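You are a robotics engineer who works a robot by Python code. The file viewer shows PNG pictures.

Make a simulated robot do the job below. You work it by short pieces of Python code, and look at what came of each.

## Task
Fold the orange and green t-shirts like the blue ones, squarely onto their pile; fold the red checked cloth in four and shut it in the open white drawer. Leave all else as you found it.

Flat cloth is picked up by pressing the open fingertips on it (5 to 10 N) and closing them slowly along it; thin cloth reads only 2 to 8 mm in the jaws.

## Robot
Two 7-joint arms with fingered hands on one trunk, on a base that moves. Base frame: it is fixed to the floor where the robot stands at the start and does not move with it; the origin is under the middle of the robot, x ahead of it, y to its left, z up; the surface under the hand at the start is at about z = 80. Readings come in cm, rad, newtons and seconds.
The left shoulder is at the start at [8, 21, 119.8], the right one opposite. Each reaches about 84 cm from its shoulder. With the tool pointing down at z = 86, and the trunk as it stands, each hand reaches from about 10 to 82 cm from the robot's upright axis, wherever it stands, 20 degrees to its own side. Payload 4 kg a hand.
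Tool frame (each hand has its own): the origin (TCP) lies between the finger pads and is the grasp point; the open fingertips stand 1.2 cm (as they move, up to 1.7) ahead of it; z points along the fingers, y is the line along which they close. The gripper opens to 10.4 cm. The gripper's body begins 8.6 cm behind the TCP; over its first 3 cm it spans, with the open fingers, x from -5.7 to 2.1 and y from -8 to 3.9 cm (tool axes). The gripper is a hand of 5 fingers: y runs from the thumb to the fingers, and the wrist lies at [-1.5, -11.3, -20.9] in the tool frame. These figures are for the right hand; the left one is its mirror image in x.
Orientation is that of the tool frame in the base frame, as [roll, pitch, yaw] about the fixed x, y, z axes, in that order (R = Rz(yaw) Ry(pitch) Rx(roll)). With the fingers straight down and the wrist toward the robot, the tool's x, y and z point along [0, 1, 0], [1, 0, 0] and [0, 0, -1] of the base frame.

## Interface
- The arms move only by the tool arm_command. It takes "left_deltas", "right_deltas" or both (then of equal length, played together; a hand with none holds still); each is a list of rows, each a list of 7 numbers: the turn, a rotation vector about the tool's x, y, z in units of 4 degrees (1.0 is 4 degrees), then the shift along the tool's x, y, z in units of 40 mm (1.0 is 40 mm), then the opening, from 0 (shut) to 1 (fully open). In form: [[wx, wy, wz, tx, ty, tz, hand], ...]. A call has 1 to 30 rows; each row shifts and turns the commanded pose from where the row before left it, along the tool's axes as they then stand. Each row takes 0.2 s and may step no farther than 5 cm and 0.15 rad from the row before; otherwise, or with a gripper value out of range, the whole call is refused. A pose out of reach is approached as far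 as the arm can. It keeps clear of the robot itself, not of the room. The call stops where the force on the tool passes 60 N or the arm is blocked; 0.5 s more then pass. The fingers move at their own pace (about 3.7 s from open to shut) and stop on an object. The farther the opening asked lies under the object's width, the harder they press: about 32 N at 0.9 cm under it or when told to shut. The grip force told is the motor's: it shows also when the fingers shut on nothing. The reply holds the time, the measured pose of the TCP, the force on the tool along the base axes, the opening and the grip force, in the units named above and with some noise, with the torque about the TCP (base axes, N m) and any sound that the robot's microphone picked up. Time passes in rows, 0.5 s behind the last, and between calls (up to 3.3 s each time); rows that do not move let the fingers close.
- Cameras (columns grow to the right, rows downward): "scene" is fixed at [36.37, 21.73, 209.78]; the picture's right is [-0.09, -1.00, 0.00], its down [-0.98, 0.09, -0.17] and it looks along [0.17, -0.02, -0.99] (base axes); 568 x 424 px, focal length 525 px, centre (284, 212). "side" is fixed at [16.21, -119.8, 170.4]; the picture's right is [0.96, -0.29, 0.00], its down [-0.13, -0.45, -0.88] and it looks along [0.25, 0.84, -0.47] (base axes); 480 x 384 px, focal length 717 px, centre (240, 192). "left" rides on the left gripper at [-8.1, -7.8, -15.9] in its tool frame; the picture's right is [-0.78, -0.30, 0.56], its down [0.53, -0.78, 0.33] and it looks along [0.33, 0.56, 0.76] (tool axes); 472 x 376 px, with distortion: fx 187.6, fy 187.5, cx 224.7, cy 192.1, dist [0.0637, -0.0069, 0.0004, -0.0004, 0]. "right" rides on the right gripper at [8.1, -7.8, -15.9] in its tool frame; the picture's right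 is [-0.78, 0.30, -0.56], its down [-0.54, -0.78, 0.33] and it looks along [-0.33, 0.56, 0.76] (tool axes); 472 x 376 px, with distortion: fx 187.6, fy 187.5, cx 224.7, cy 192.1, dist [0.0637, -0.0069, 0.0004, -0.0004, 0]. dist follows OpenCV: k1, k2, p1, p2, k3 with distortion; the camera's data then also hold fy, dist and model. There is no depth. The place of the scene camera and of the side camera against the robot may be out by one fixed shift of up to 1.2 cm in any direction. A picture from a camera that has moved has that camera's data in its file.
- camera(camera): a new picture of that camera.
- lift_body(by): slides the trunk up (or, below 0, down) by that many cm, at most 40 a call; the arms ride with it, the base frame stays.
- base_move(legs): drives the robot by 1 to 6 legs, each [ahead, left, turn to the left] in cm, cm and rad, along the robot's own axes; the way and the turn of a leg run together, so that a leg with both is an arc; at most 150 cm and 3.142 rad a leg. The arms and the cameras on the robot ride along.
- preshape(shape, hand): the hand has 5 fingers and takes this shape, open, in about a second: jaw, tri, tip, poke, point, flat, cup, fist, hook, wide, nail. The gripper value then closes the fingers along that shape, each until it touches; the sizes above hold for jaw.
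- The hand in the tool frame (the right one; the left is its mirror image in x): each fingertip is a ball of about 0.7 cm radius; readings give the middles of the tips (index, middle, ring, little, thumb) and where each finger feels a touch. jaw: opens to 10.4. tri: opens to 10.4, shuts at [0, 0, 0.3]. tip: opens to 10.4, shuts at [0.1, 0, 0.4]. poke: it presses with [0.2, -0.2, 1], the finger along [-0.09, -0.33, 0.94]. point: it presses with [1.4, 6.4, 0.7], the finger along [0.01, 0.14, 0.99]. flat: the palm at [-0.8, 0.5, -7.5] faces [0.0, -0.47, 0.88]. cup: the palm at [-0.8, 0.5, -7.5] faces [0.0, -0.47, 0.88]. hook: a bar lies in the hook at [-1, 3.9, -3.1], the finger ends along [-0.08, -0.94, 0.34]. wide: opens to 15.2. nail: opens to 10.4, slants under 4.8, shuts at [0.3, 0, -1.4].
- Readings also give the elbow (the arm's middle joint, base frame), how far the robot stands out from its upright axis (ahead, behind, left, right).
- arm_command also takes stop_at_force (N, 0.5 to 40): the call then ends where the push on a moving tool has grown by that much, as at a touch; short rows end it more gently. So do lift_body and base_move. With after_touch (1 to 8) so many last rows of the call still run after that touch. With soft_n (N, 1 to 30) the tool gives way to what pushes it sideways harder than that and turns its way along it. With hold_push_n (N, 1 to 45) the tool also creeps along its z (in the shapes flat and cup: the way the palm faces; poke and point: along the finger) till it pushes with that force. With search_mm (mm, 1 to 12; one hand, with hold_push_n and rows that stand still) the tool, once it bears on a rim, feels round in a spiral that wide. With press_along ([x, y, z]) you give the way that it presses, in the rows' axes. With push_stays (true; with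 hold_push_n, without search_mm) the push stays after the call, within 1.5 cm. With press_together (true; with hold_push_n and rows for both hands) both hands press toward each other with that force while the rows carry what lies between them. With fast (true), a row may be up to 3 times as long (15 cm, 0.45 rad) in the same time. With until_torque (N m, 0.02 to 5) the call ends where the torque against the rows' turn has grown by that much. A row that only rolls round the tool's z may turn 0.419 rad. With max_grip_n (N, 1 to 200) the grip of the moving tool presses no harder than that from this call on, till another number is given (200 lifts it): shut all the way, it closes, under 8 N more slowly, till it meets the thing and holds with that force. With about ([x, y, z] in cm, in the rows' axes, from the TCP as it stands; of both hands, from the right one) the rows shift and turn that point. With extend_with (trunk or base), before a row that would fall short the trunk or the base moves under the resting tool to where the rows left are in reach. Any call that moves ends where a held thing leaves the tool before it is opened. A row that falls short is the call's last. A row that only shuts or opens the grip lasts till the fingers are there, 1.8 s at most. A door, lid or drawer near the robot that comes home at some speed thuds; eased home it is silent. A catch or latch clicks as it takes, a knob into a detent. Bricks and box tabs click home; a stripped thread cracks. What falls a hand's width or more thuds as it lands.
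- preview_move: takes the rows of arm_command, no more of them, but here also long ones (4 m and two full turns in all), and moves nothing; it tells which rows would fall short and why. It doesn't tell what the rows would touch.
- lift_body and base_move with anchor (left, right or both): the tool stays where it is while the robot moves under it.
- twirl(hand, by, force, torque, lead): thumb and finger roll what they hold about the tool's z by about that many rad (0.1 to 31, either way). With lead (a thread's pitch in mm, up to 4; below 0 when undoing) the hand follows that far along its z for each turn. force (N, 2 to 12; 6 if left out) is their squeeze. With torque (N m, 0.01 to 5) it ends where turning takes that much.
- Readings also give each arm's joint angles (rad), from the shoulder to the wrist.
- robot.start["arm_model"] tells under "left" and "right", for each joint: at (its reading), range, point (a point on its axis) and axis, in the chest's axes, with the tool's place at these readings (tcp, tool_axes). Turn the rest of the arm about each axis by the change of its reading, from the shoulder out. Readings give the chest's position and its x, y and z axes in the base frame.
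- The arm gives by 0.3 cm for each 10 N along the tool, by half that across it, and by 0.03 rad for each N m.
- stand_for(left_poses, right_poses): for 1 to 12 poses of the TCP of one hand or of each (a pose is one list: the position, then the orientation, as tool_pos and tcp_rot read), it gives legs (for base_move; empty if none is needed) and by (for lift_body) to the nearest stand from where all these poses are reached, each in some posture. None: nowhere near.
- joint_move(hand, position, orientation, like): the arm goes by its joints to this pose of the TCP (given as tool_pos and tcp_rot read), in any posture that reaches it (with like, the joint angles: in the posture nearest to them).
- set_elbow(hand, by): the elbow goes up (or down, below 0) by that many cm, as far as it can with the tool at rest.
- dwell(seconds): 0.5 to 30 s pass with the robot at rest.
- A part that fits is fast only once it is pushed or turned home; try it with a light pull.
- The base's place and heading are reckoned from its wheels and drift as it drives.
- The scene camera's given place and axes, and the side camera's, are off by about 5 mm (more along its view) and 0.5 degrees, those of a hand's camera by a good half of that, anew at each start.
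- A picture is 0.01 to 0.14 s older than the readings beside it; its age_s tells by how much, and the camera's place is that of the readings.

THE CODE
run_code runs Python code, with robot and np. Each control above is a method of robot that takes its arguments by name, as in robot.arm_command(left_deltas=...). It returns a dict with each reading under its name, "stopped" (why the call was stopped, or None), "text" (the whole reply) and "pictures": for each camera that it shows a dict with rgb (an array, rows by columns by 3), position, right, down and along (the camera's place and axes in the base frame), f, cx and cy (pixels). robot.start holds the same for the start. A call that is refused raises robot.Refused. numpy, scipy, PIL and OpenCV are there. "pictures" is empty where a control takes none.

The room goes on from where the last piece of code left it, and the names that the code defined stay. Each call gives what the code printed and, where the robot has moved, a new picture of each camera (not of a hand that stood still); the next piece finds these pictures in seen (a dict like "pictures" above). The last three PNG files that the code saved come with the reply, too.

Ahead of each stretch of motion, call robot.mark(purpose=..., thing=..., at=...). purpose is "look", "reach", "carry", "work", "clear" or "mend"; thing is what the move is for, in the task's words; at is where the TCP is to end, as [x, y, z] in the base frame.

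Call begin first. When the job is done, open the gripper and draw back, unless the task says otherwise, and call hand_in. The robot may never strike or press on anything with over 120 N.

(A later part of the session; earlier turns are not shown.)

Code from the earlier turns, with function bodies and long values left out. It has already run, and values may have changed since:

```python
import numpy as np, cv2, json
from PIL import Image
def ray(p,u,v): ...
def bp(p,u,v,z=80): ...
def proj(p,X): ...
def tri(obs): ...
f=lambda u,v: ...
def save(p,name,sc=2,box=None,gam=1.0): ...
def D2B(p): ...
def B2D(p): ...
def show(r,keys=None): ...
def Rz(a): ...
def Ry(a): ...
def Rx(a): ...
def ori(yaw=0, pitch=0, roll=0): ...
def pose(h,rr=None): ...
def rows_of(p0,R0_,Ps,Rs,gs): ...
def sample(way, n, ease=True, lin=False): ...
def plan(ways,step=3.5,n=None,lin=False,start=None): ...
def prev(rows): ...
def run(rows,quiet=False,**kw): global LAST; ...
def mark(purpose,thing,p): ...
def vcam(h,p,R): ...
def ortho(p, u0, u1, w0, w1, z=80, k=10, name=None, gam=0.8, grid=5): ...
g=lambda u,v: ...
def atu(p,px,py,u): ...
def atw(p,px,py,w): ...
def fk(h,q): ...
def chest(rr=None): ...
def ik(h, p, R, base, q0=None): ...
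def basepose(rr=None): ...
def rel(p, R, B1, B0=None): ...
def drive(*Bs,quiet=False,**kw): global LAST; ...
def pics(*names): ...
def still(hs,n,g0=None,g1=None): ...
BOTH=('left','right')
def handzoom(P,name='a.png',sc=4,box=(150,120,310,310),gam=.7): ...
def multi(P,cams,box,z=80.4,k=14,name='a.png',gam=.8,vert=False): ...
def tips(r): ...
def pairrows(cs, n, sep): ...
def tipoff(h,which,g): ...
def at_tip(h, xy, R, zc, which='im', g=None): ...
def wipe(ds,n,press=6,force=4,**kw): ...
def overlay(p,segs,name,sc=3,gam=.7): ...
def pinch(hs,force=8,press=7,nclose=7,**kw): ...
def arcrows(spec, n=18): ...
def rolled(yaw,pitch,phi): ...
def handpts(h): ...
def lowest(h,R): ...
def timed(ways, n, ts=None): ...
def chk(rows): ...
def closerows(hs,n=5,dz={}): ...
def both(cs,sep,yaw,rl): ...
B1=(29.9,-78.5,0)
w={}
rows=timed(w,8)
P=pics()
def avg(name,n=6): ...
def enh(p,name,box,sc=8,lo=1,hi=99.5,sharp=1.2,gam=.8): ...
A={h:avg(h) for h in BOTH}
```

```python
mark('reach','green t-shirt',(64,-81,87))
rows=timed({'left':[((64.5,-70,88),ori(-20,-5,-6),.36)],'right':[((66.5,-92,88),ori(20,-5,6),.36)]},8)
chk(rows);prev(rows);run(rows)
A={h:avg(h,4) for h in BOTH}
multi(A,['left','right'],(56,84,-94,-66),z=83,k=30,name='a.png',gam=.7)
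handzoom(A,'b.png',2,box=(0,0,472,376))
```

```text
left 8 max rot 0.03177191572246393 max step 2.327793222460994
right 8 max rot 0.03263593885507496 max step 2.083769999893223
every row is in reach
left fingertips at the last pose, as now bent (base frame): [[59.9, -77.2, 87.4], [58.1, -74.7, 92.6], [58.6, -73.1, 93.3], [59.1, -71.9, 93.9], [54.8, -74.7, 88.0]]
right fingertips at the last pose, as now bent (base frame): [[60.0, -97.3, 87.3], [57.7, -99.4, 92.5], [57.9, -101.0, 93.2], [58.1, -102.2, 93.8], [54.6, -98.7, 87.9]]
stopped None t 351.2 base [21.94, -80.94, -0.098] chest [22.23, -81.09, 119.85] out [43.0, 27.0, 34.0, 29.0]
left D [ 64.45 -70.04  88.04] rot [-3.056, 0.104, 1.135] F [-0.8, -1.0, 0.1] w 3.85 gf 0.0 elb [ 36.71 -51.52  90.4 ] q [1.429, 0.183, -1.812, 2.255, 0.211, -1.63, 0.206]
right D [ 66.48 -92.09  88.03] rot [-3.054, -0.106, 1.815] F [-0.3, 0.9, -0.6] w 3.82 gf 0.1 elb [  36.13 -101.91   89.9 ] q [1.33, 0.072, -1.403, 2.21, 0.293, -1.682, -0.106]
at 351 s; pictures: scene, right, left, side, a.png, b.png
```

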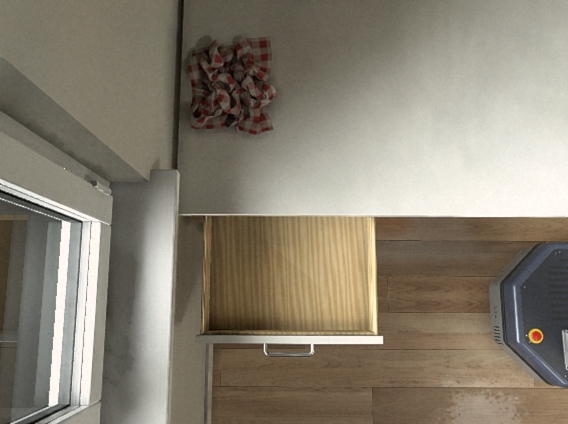

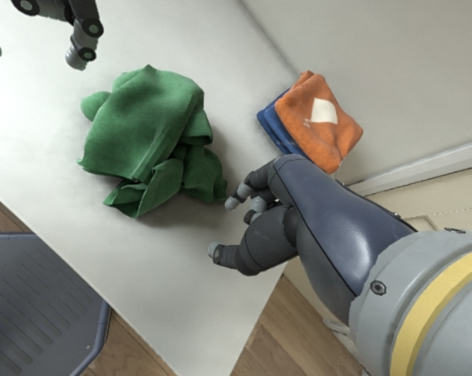

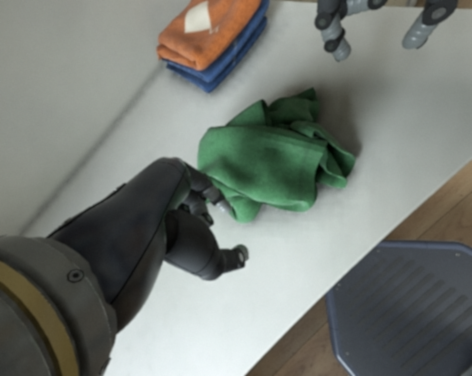

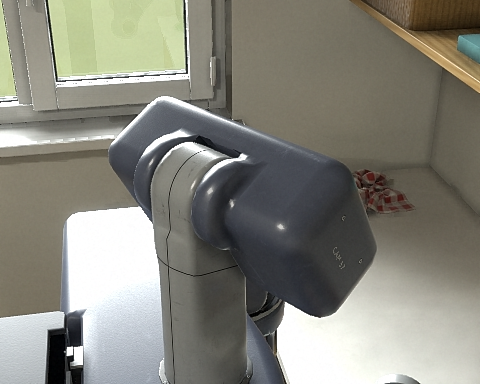

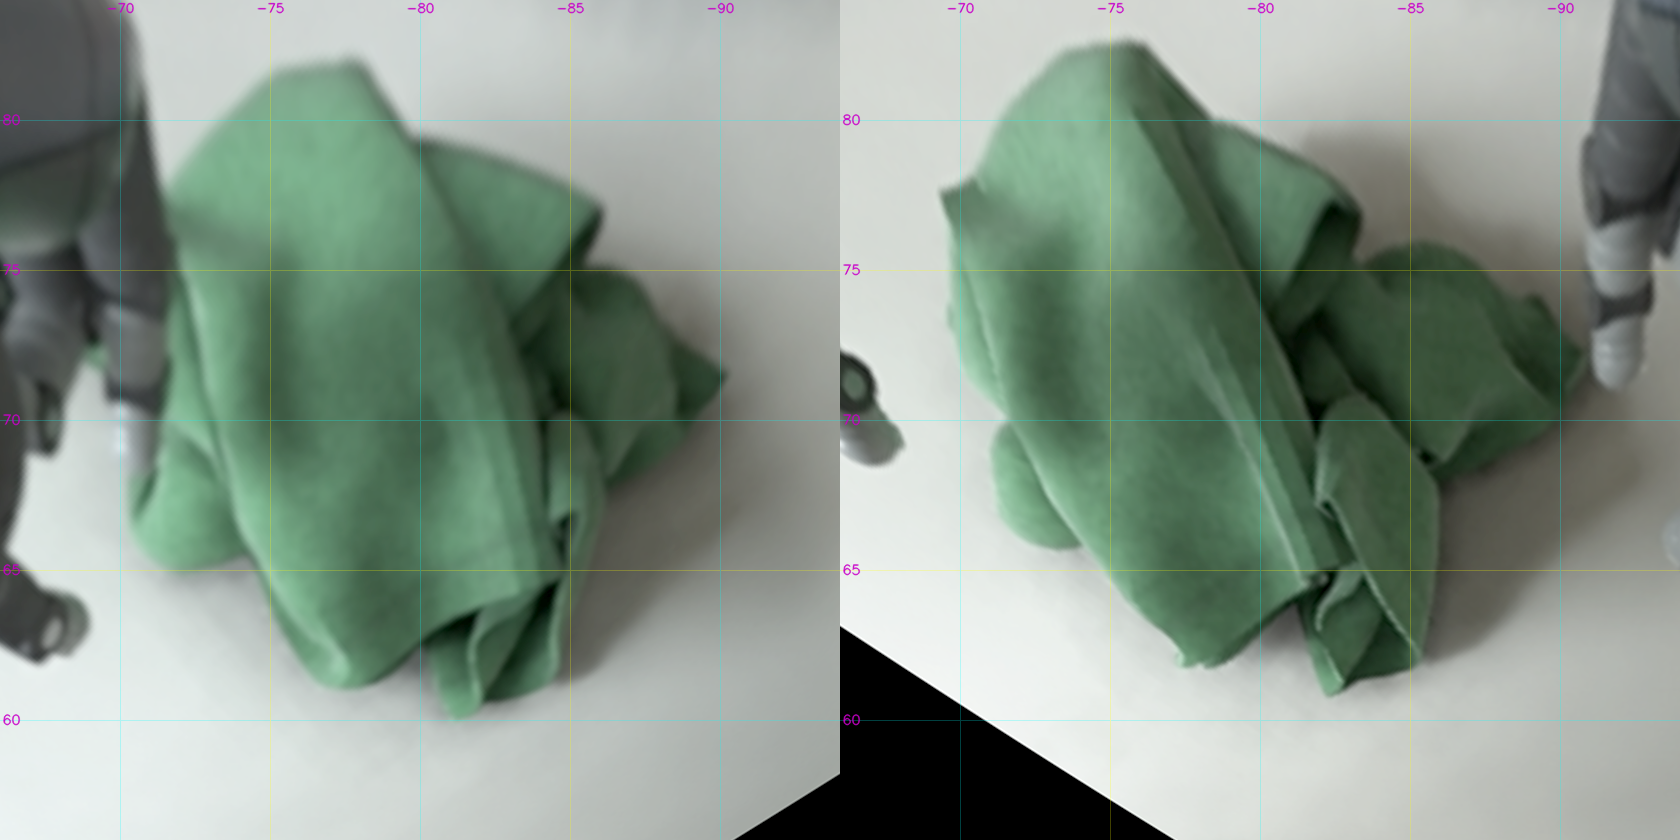

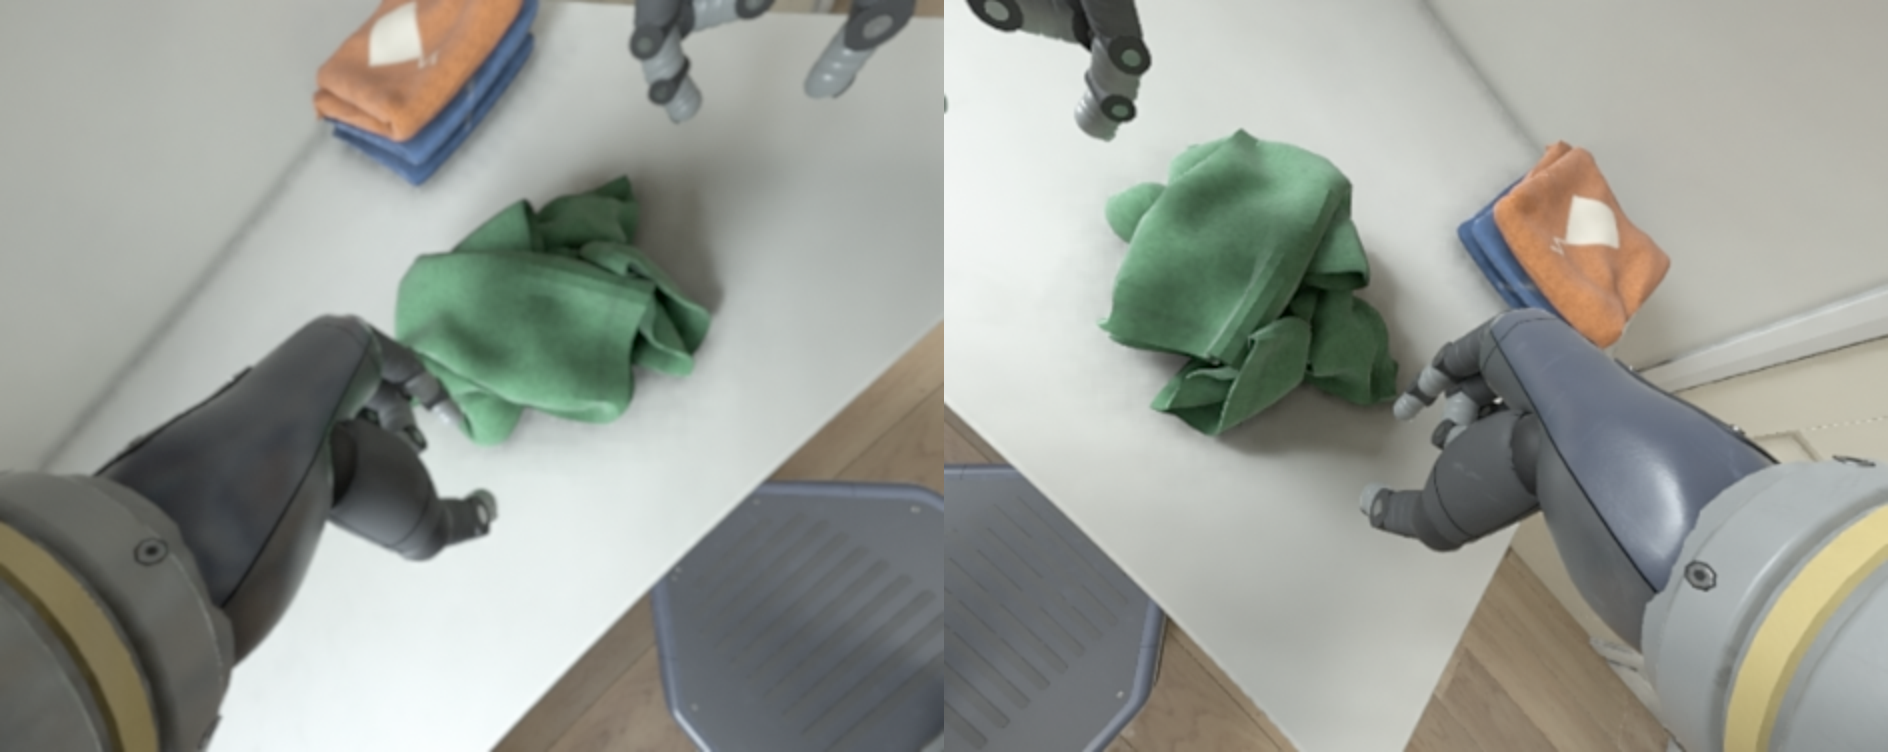

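```python
A={h:avg(h,10) for h in BOTH}
def enh2(p,name,box,sc=9,sig=5,k=2.0):
    a=np.asarray(p['rgb']).astype(np.float32)[box[1]:box[3],box[0]:box[2]]
    a=cv2.resize(a,None,fx=sc,fy=sc,interpolation=cv2.INTER_LANCZOS4)
    L=np.log(a.mean(2)+8);B=cv2.GaussianBlur(L,(0,0),sc*sig);B2=cv2.GaussianBlur(L,(0,0),sc*1.5)
    out=np.exp(.45*(B-B.mean())+1.2*(L-B)+k*(L-B2))
    Image.fromarray(np.clip(a/(a.mean(2,keepdims=True)+1)*out[...,None]*135,0,255).astype(np.uint8)).save(name)
enh2(A['right'],'a.png',(70,58,236,226),7)
enh2(A['left'],'b.png',(192,80,362,228),7)
```

```text
at 351 s; pictures: a.png, b.png
```

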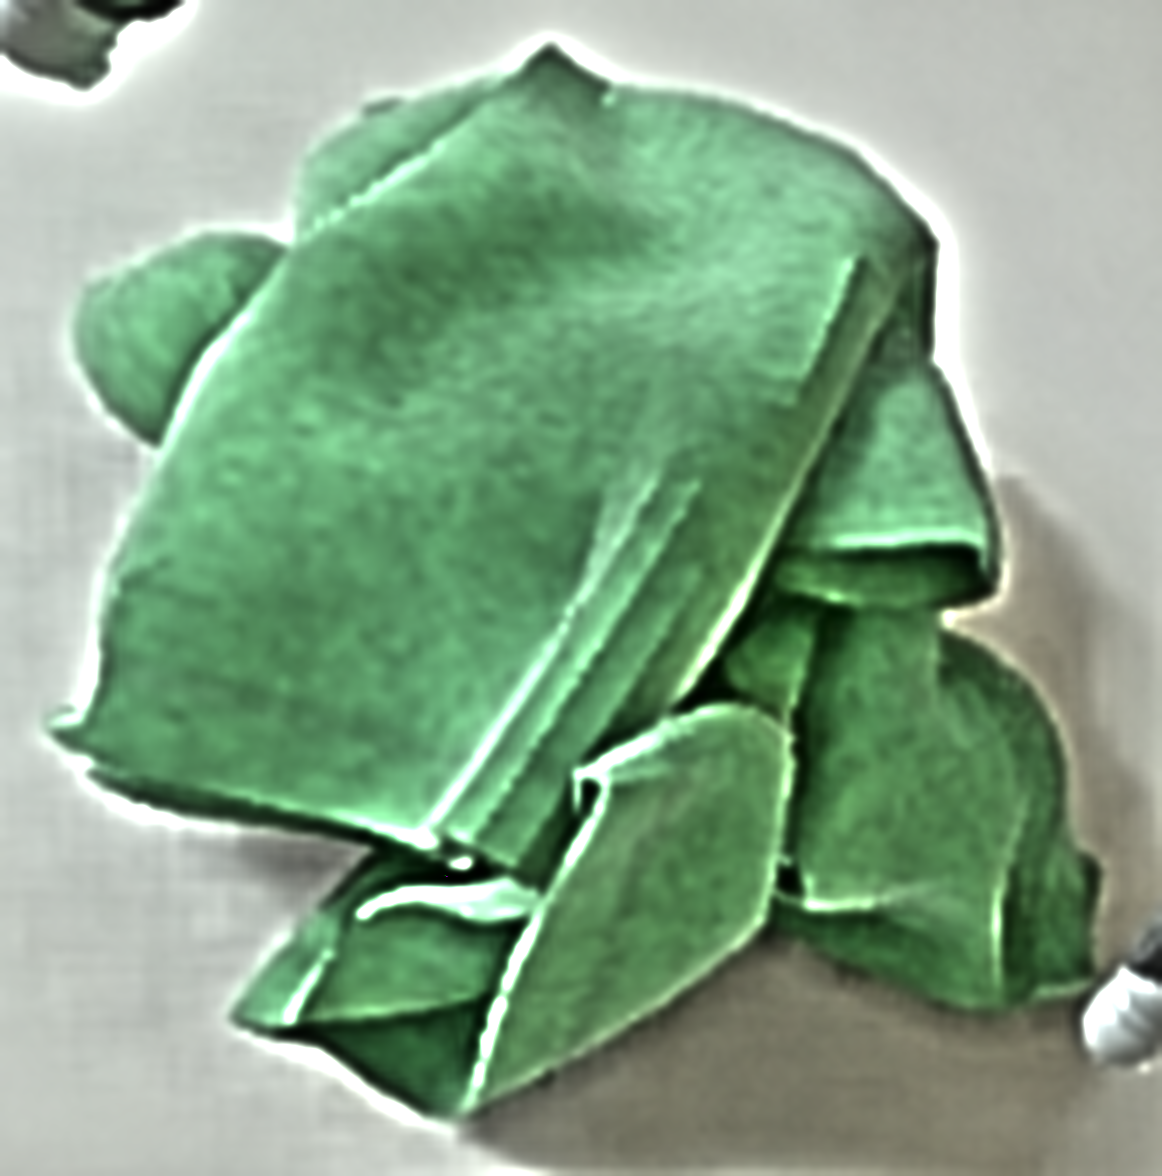

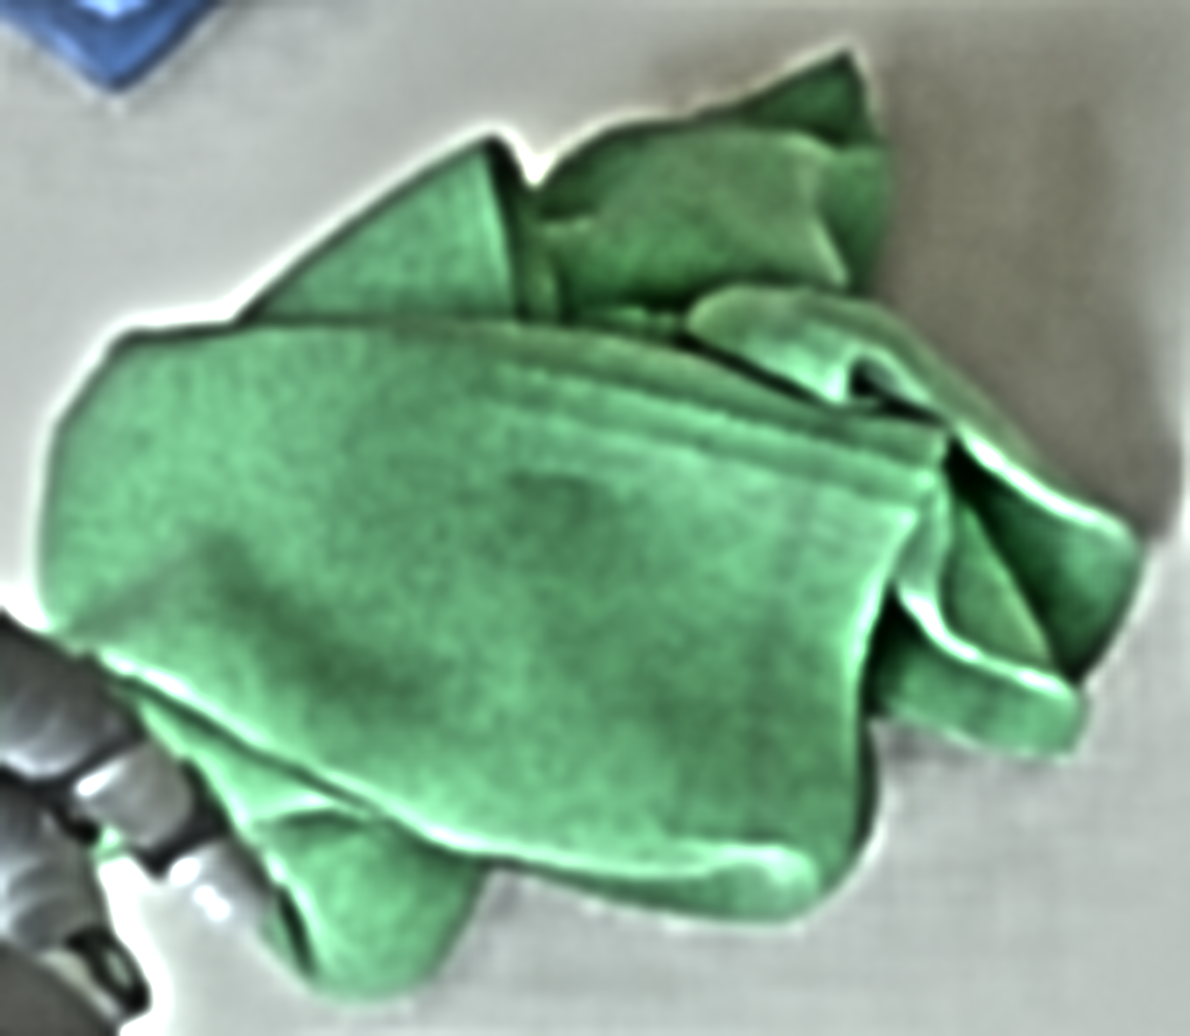

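```python
for nm,r_,l_ in(('lobe tip',(1095,985),(848,55)),('lobe front',(1000,1005),(885,155)),('lobe ridge',(1000,900),(815,140)),('hem left',(55,735),(805,880)),('hem mid',(435,835),(915,512)),('loop',(985,545),(490,140)),('low1',(470,1110),(1138,545)),('low2',(290,1020),(1070,690))):
    X,e=tri([(A['right'],70+r_[0]/7-.5,58+r_[1]/7-.5),(A['left'],192+l_[0]/7-.5,80+l_[1]/7-.5)]);print(nm,B2D(X),e)
print(B2D(bp(A['right'],226,198.2,80.5)),B2D(bp(A['left'],312.6,87.4,80.5)))
```

```text
lobe tip [ 72.45 -91.05  81.98] [array([-1.3,  1.4]), array([-1.6, -1.1])]
lobe front [ 70.85 -90.03  81.13] [array([-1.7,  1.8]), array([-2.1, -1.4])]
lobe ridge [ 71.04 -88.41  83.37] [array([-2.5,  2.5]), array([-2.9, -2.2])]
hem left [ 61.66 -77.38  82.73] [array([-1.4,  1. ]), array([-1.3, -0.8])]
hem mid [ 63.71 -82.3   85.41] [array([-2.2,  2. ]), array([-2.4, -1.4])]
loop [ 73.31 -83.71  87.45] [array([-1.8,  2. ]), array([-1.9, -1.8])]
low1 [ 62.11 -85.18  81.36] [array([-2.5,  2.3]), array([-3.1, -1.5])]
low2 [ 61.15 -82.45  81.76] [array([-2.4,  2.1]), array([-2.7, -1.4])]
[ 73.71 -91.22  80.5 ] [ 73.14 -92.05  80.5 ]
at 351 s; pictures: none, as the robot has not moved
```

```python
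mark('reach','green t-shirt',(72.3,-89.5,81.4))
RR=ori(8,1,4)
rows=timed({'left':[((65,-66,92),ori(-25,2,-6),.36),((66,-62,97),ori(-30,10,-6),.36)],'right':[((71.8,-89.9,86.3),RR,.42),((72.3,-89.6,83),RR,.42)]},7,ts=[.6,1])
chk(rows);run(rows,quiet=True)
P=pics('right');handzoom(P,'c.png',4,box=(130,120,340,310))
rr=pinch(['right'],force=6,press=7,nclose=7)
P=pics('right');handzoom(P,'b.png',4,box=(130,120,340,310))
```

```text
left 7 max rot 0.06859018360586379 max step 2.8402646295594445
right 7 max rot 0.06557606263577148 max step 2.10423093346639
stopped None t 357.5 base [21.94, -80.94, -0.098] chest [22.17, -81.04, 119.85] out [47.0, 27.0, 40.0, 30.0]
left D [ 66.   -62.04  96.99] rot [2.97, 0.1, 0.932] F [-0.8, -0.1, 0.3] w 3.85 gf 0.1 elb [ 36.7  -45.19  92.5 ] q [1.511, 0.443, -1.307, 2.374, 0.909, -1.595, -0.108]
right D [ 72.3  -89.43  81.07] rot [3.121, -0.07, 1.616] F [-0.3, 0.0, 6.9] w 1.01 gf 9.7 elb [ 32.97 -94.07  90.7 ] q [1.127, -0.213, -1.218, 1.958, -0.068, -1.222, -0.105]
['left_fingertips: [[0.02, 2.6, 0.39], [0.92, -0.44, -4.71], [2.5, -0.66, -5.48], [3.66, -0.83, -6.17], [-0.02, -2.74, 0.31]]', 'right_fingertips: [[0.17, 0.78, 0.42], [-0.89, -0.34, -5.91], [-2.48, -0.55, -6.51], [-3.73, -0.43, -7.09], [0.07, -0.82, 0.23]]', 'right_touch: [-, -, -, -, [0.5, -1.09, 1.19]]']
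at 358 s; pictures: scene, right, left, side, c.png, b.png
```

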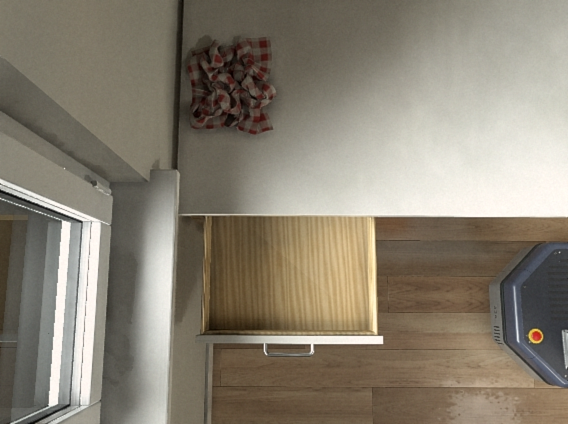

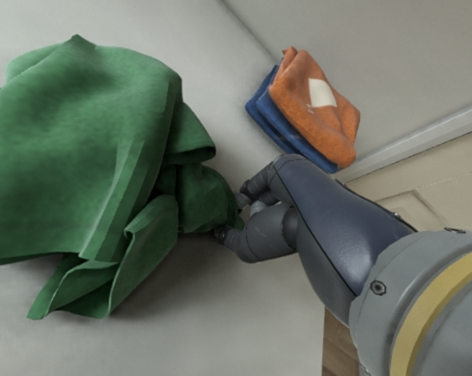

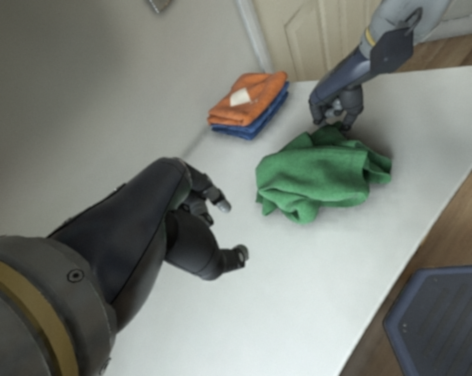

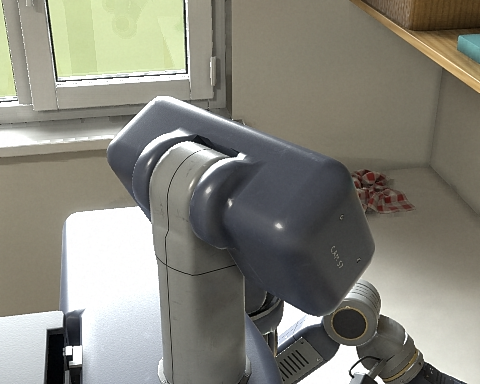

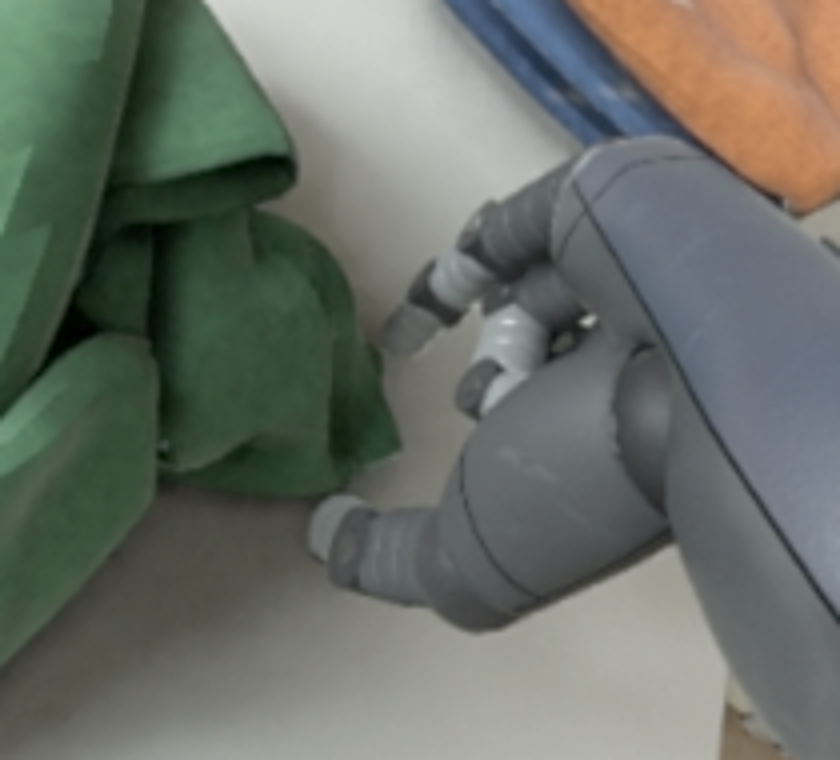

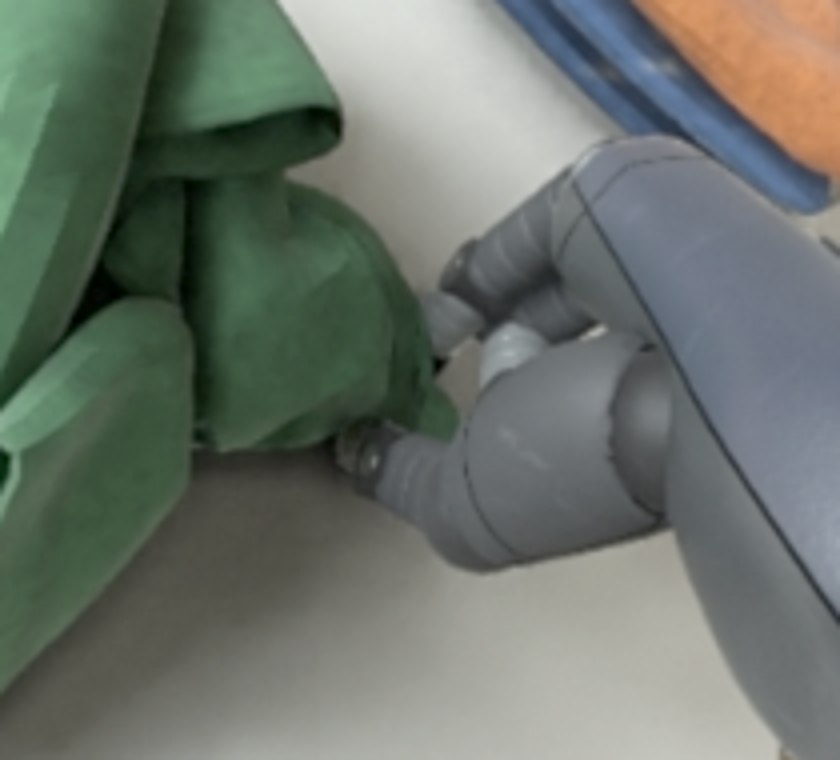

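```python
mark('carry','green t-shirt',(74,-84,139))
rows=timed({'left':[((66,-59,99),ori(-38,18,-4)),((65,-55,102),ori(-50,28,0)),((64,-52,104),ori(-60,35,0))],
            'right':[((75.5,-89,94),ori(10,10,2)),((76,-86,116),ori(12,40,0)),((74,-84,139),ori(14,72,0))]},24,ts=[.26,.62,1])
chk(rows);prev(rows);run(rows)
P=pics()
handzoom(P,'b.png',2,box=(0,0,472,376))
```

```text
left 24 max rot 0.032773836595434605 max step 0.6537080295169991
right 24 max rot 0.0640236474666155 max step 2.7864060344312644
every row is in reach
left fingertips at the last pose, as now bent (base frame): [[59.7, -60.1, 105.1], [58.3, -54.8, 107.6], [59.4, -53.5, 108.0], [60.2, -52.6, 108.6], [57.9, -56.1, 102.2]]
right fingertips at the last pose, as now bent (base frame): [[66.2, -90.4, 139.4], [60.1, -92.4, 140.3], [59.8, -94.1, 140.3], [59.4, -95.3, 140.5], [65.6, -90.6, 137.9]]
stopped None t 363.2 base [21.94, -80.94, -0.098] chest [22.3, -81.03, 119.84] out [46.0, 27.0, 51.0, 36.0]
left D [ 64.03 -51.95 103.92] rot [2.529, -0.003, 0.426] F [-2.4, -1.5, 0.7] w 3.85 gf 0.0 elb [ 35.38 -42.91  93.7 ] q [1.642, 0.562, -0.817, 1.951, 1.876, -1.78, -0.89]
right D [ 74.06 -83.91 138.75] rot [1.885, 0.003, 1.72] F [0.0, 1.5, -1.2] w 0.67 gf 10.5 elb [  66.01 -107.57  114.  ] q [0.23, 1.428, -0.618, 2.265, 0.099, -1.6, 0.7]
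at 364 s; pictures: scene, right, left, side, b.png
```

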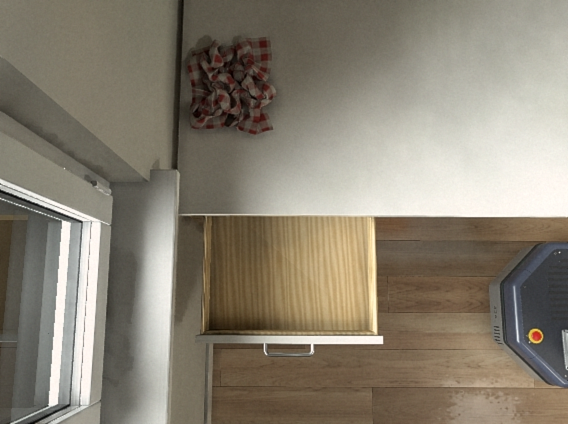

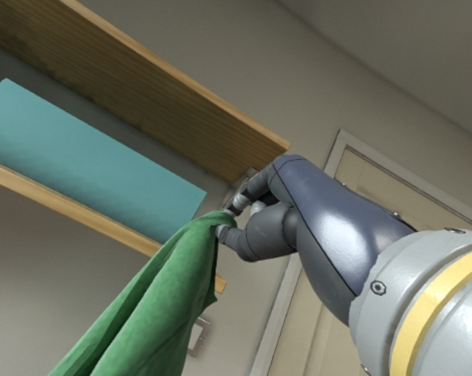

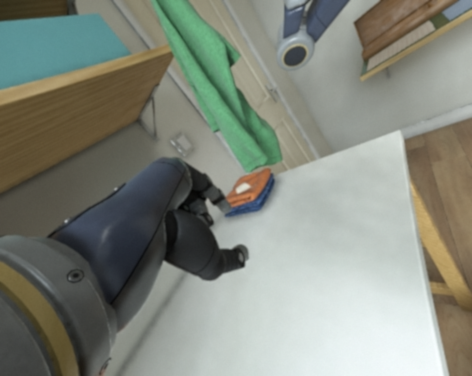

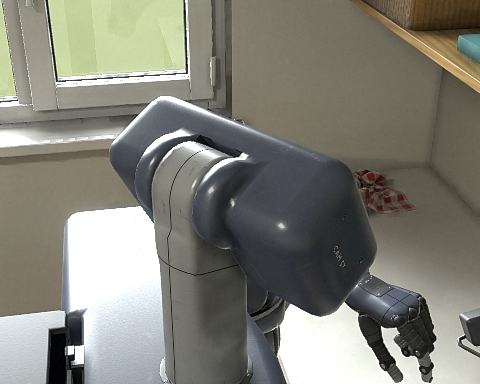

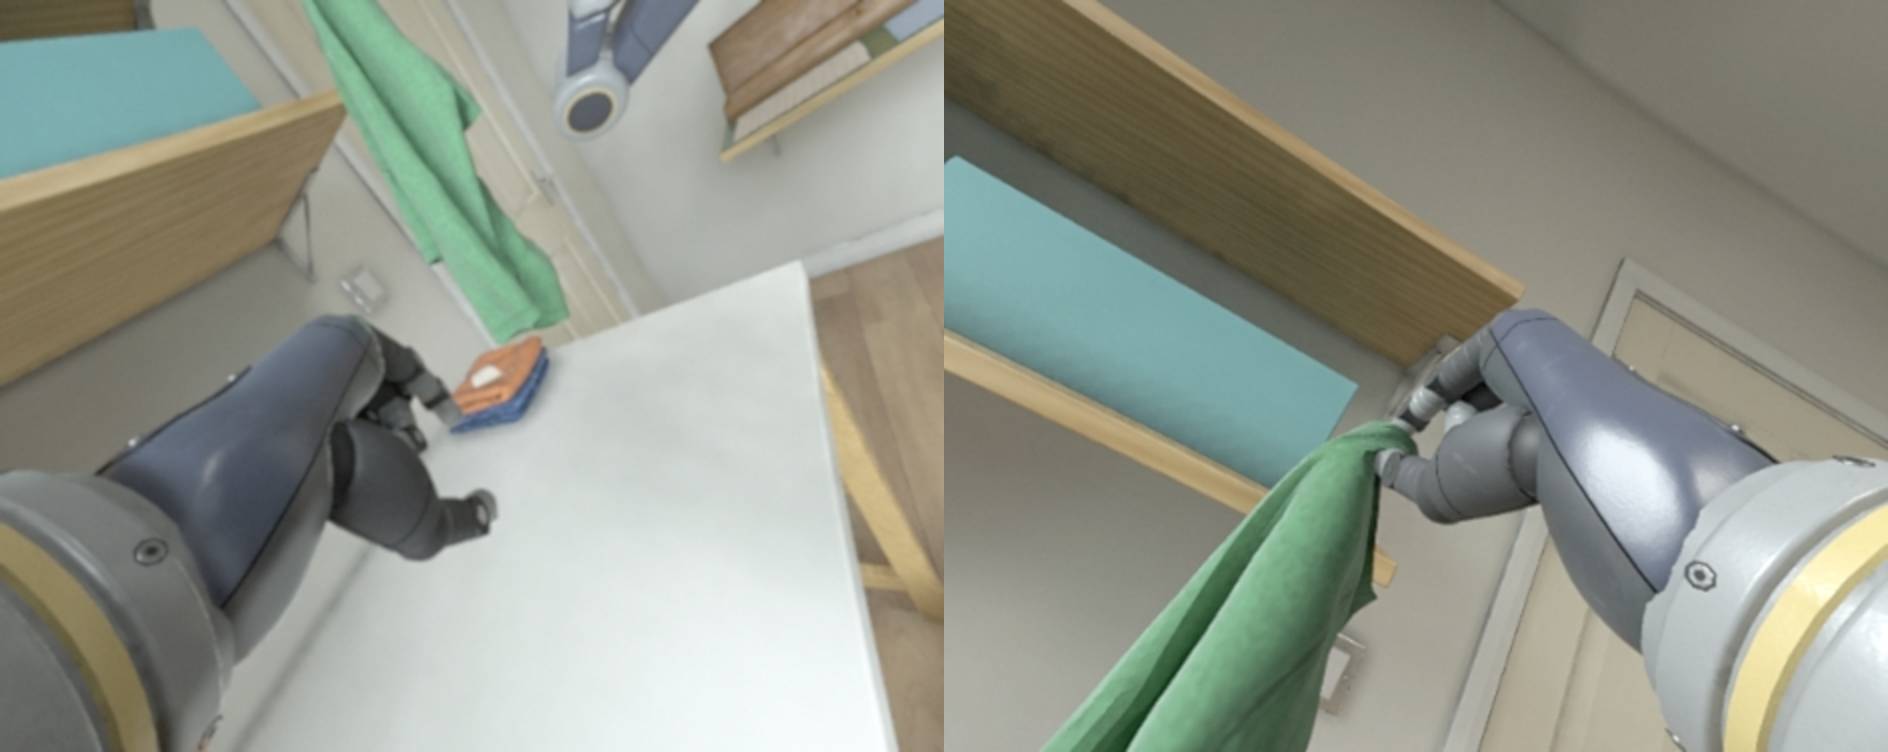

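```python
A={h:avg(h,8) for h in BOTH}
enh2(A['left'],'a.png',(140,0,300,180),7,k=1.5)
enh2(A['right'],'b.png',(30,190,260,376),5,k=1.5)
for px in((252,171),(283,158),(215,132),(240,57)): print(px,atw(A['left'],*px,-81))
```

```text
(252, 171) [ 81.01 -81.    96.26]
(283, 158) [ 71.32 -81.    96.1 ]
(215, 132) [ 82.8  -81.   110.38]
(240, 57) [ 67.24 -81.   117.66]
at 367 s; pictures: a.png, b.png
```

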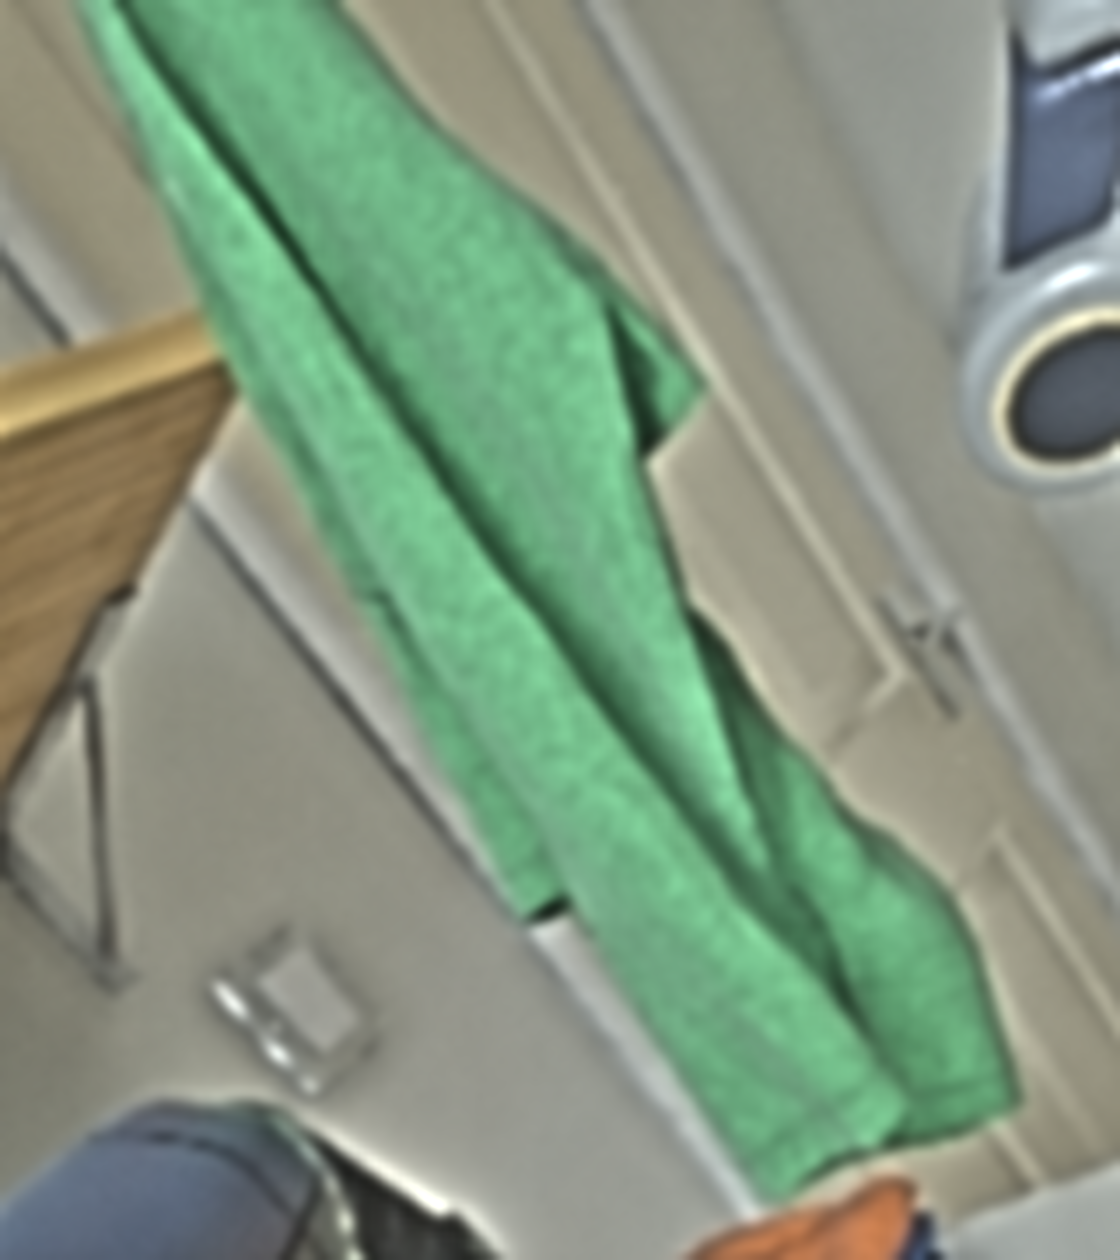

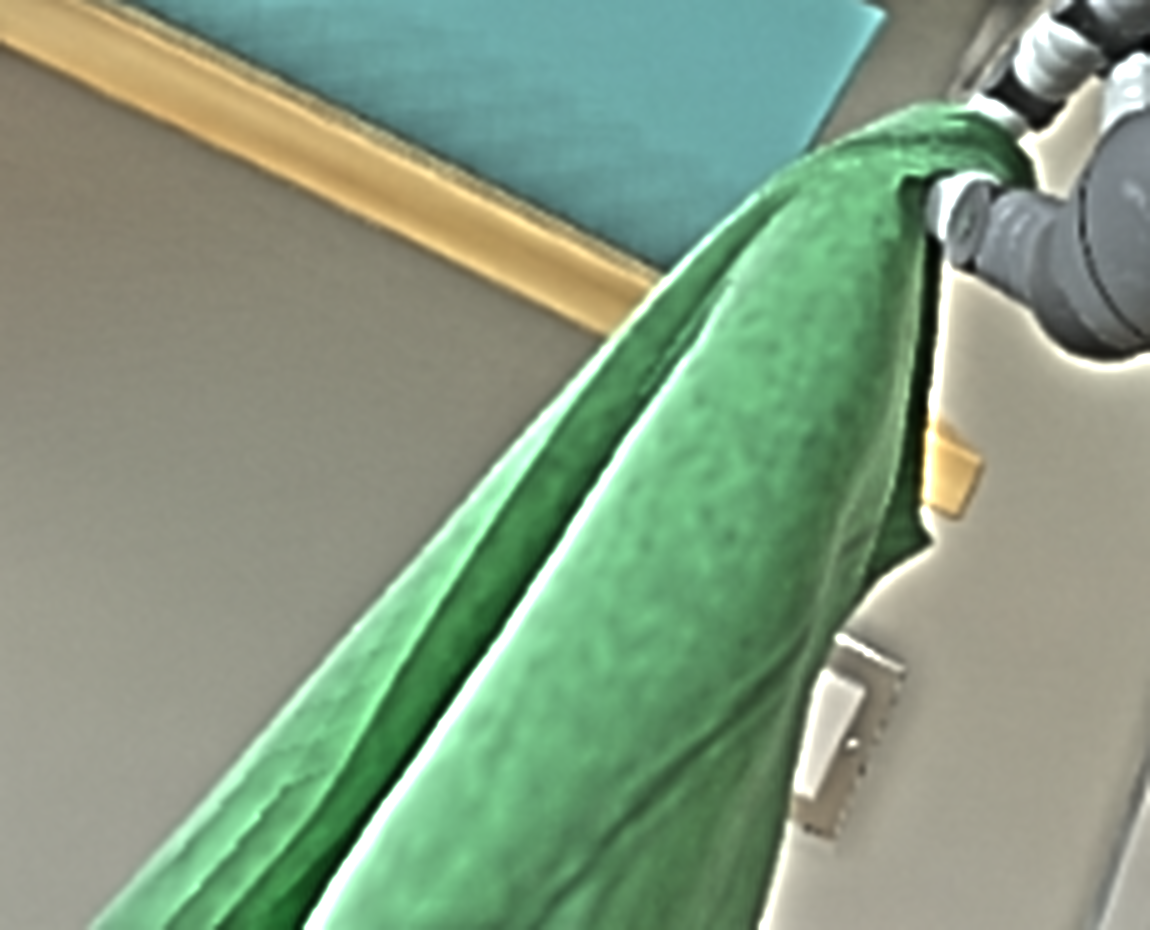

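```python
mark('carry','green t-shirt',(74,-29,139))
drive((30,-23.5,0))
P=pics()
A={h:avg(h,4) for h in('left','side','scene')}
save(A['side'],'a.png',4,box=(240,0,480,384),gam=.8)
save(A['scene'],'b.png',4,box=(380,0,568,260),gam=.8)
enh2(A['left'],'c.png',(140,0,300,180),6,k=1.5)
```

```text
stopped None t 370.4 base [27.67, -26.01, -0.102] chest [28.07, -26.07, 119.84] out [46.0, 27.0, 52.0, 36.0]
left D [ 64.48   3.34 103.9 ] rot [2.526, 0.001, 0.427] F [-1.7, -1.7, 0.7] w 3.85 gf 0.0 elb [35.8  12.19 93.7 ] q [1.642, 0.559, -0.815, 1.948, 1.878, -1.782, -0.89]
right D [ 74.54 -28.61 138.74] rot [1.887, 0.004, 1.72] F [0.5, 0.3, -0.1] w 0.67 gf 10.1 elb [ 66.53 -52.36 114.01] q [0.23, 1.428, -0.618, 2.265, 0.099, -1.6, 0.7]
base D [ 30.04 -23.24  -0.34]
at 372 s; pictures: scene, right, left, side, a.png, b.png, c.png
```

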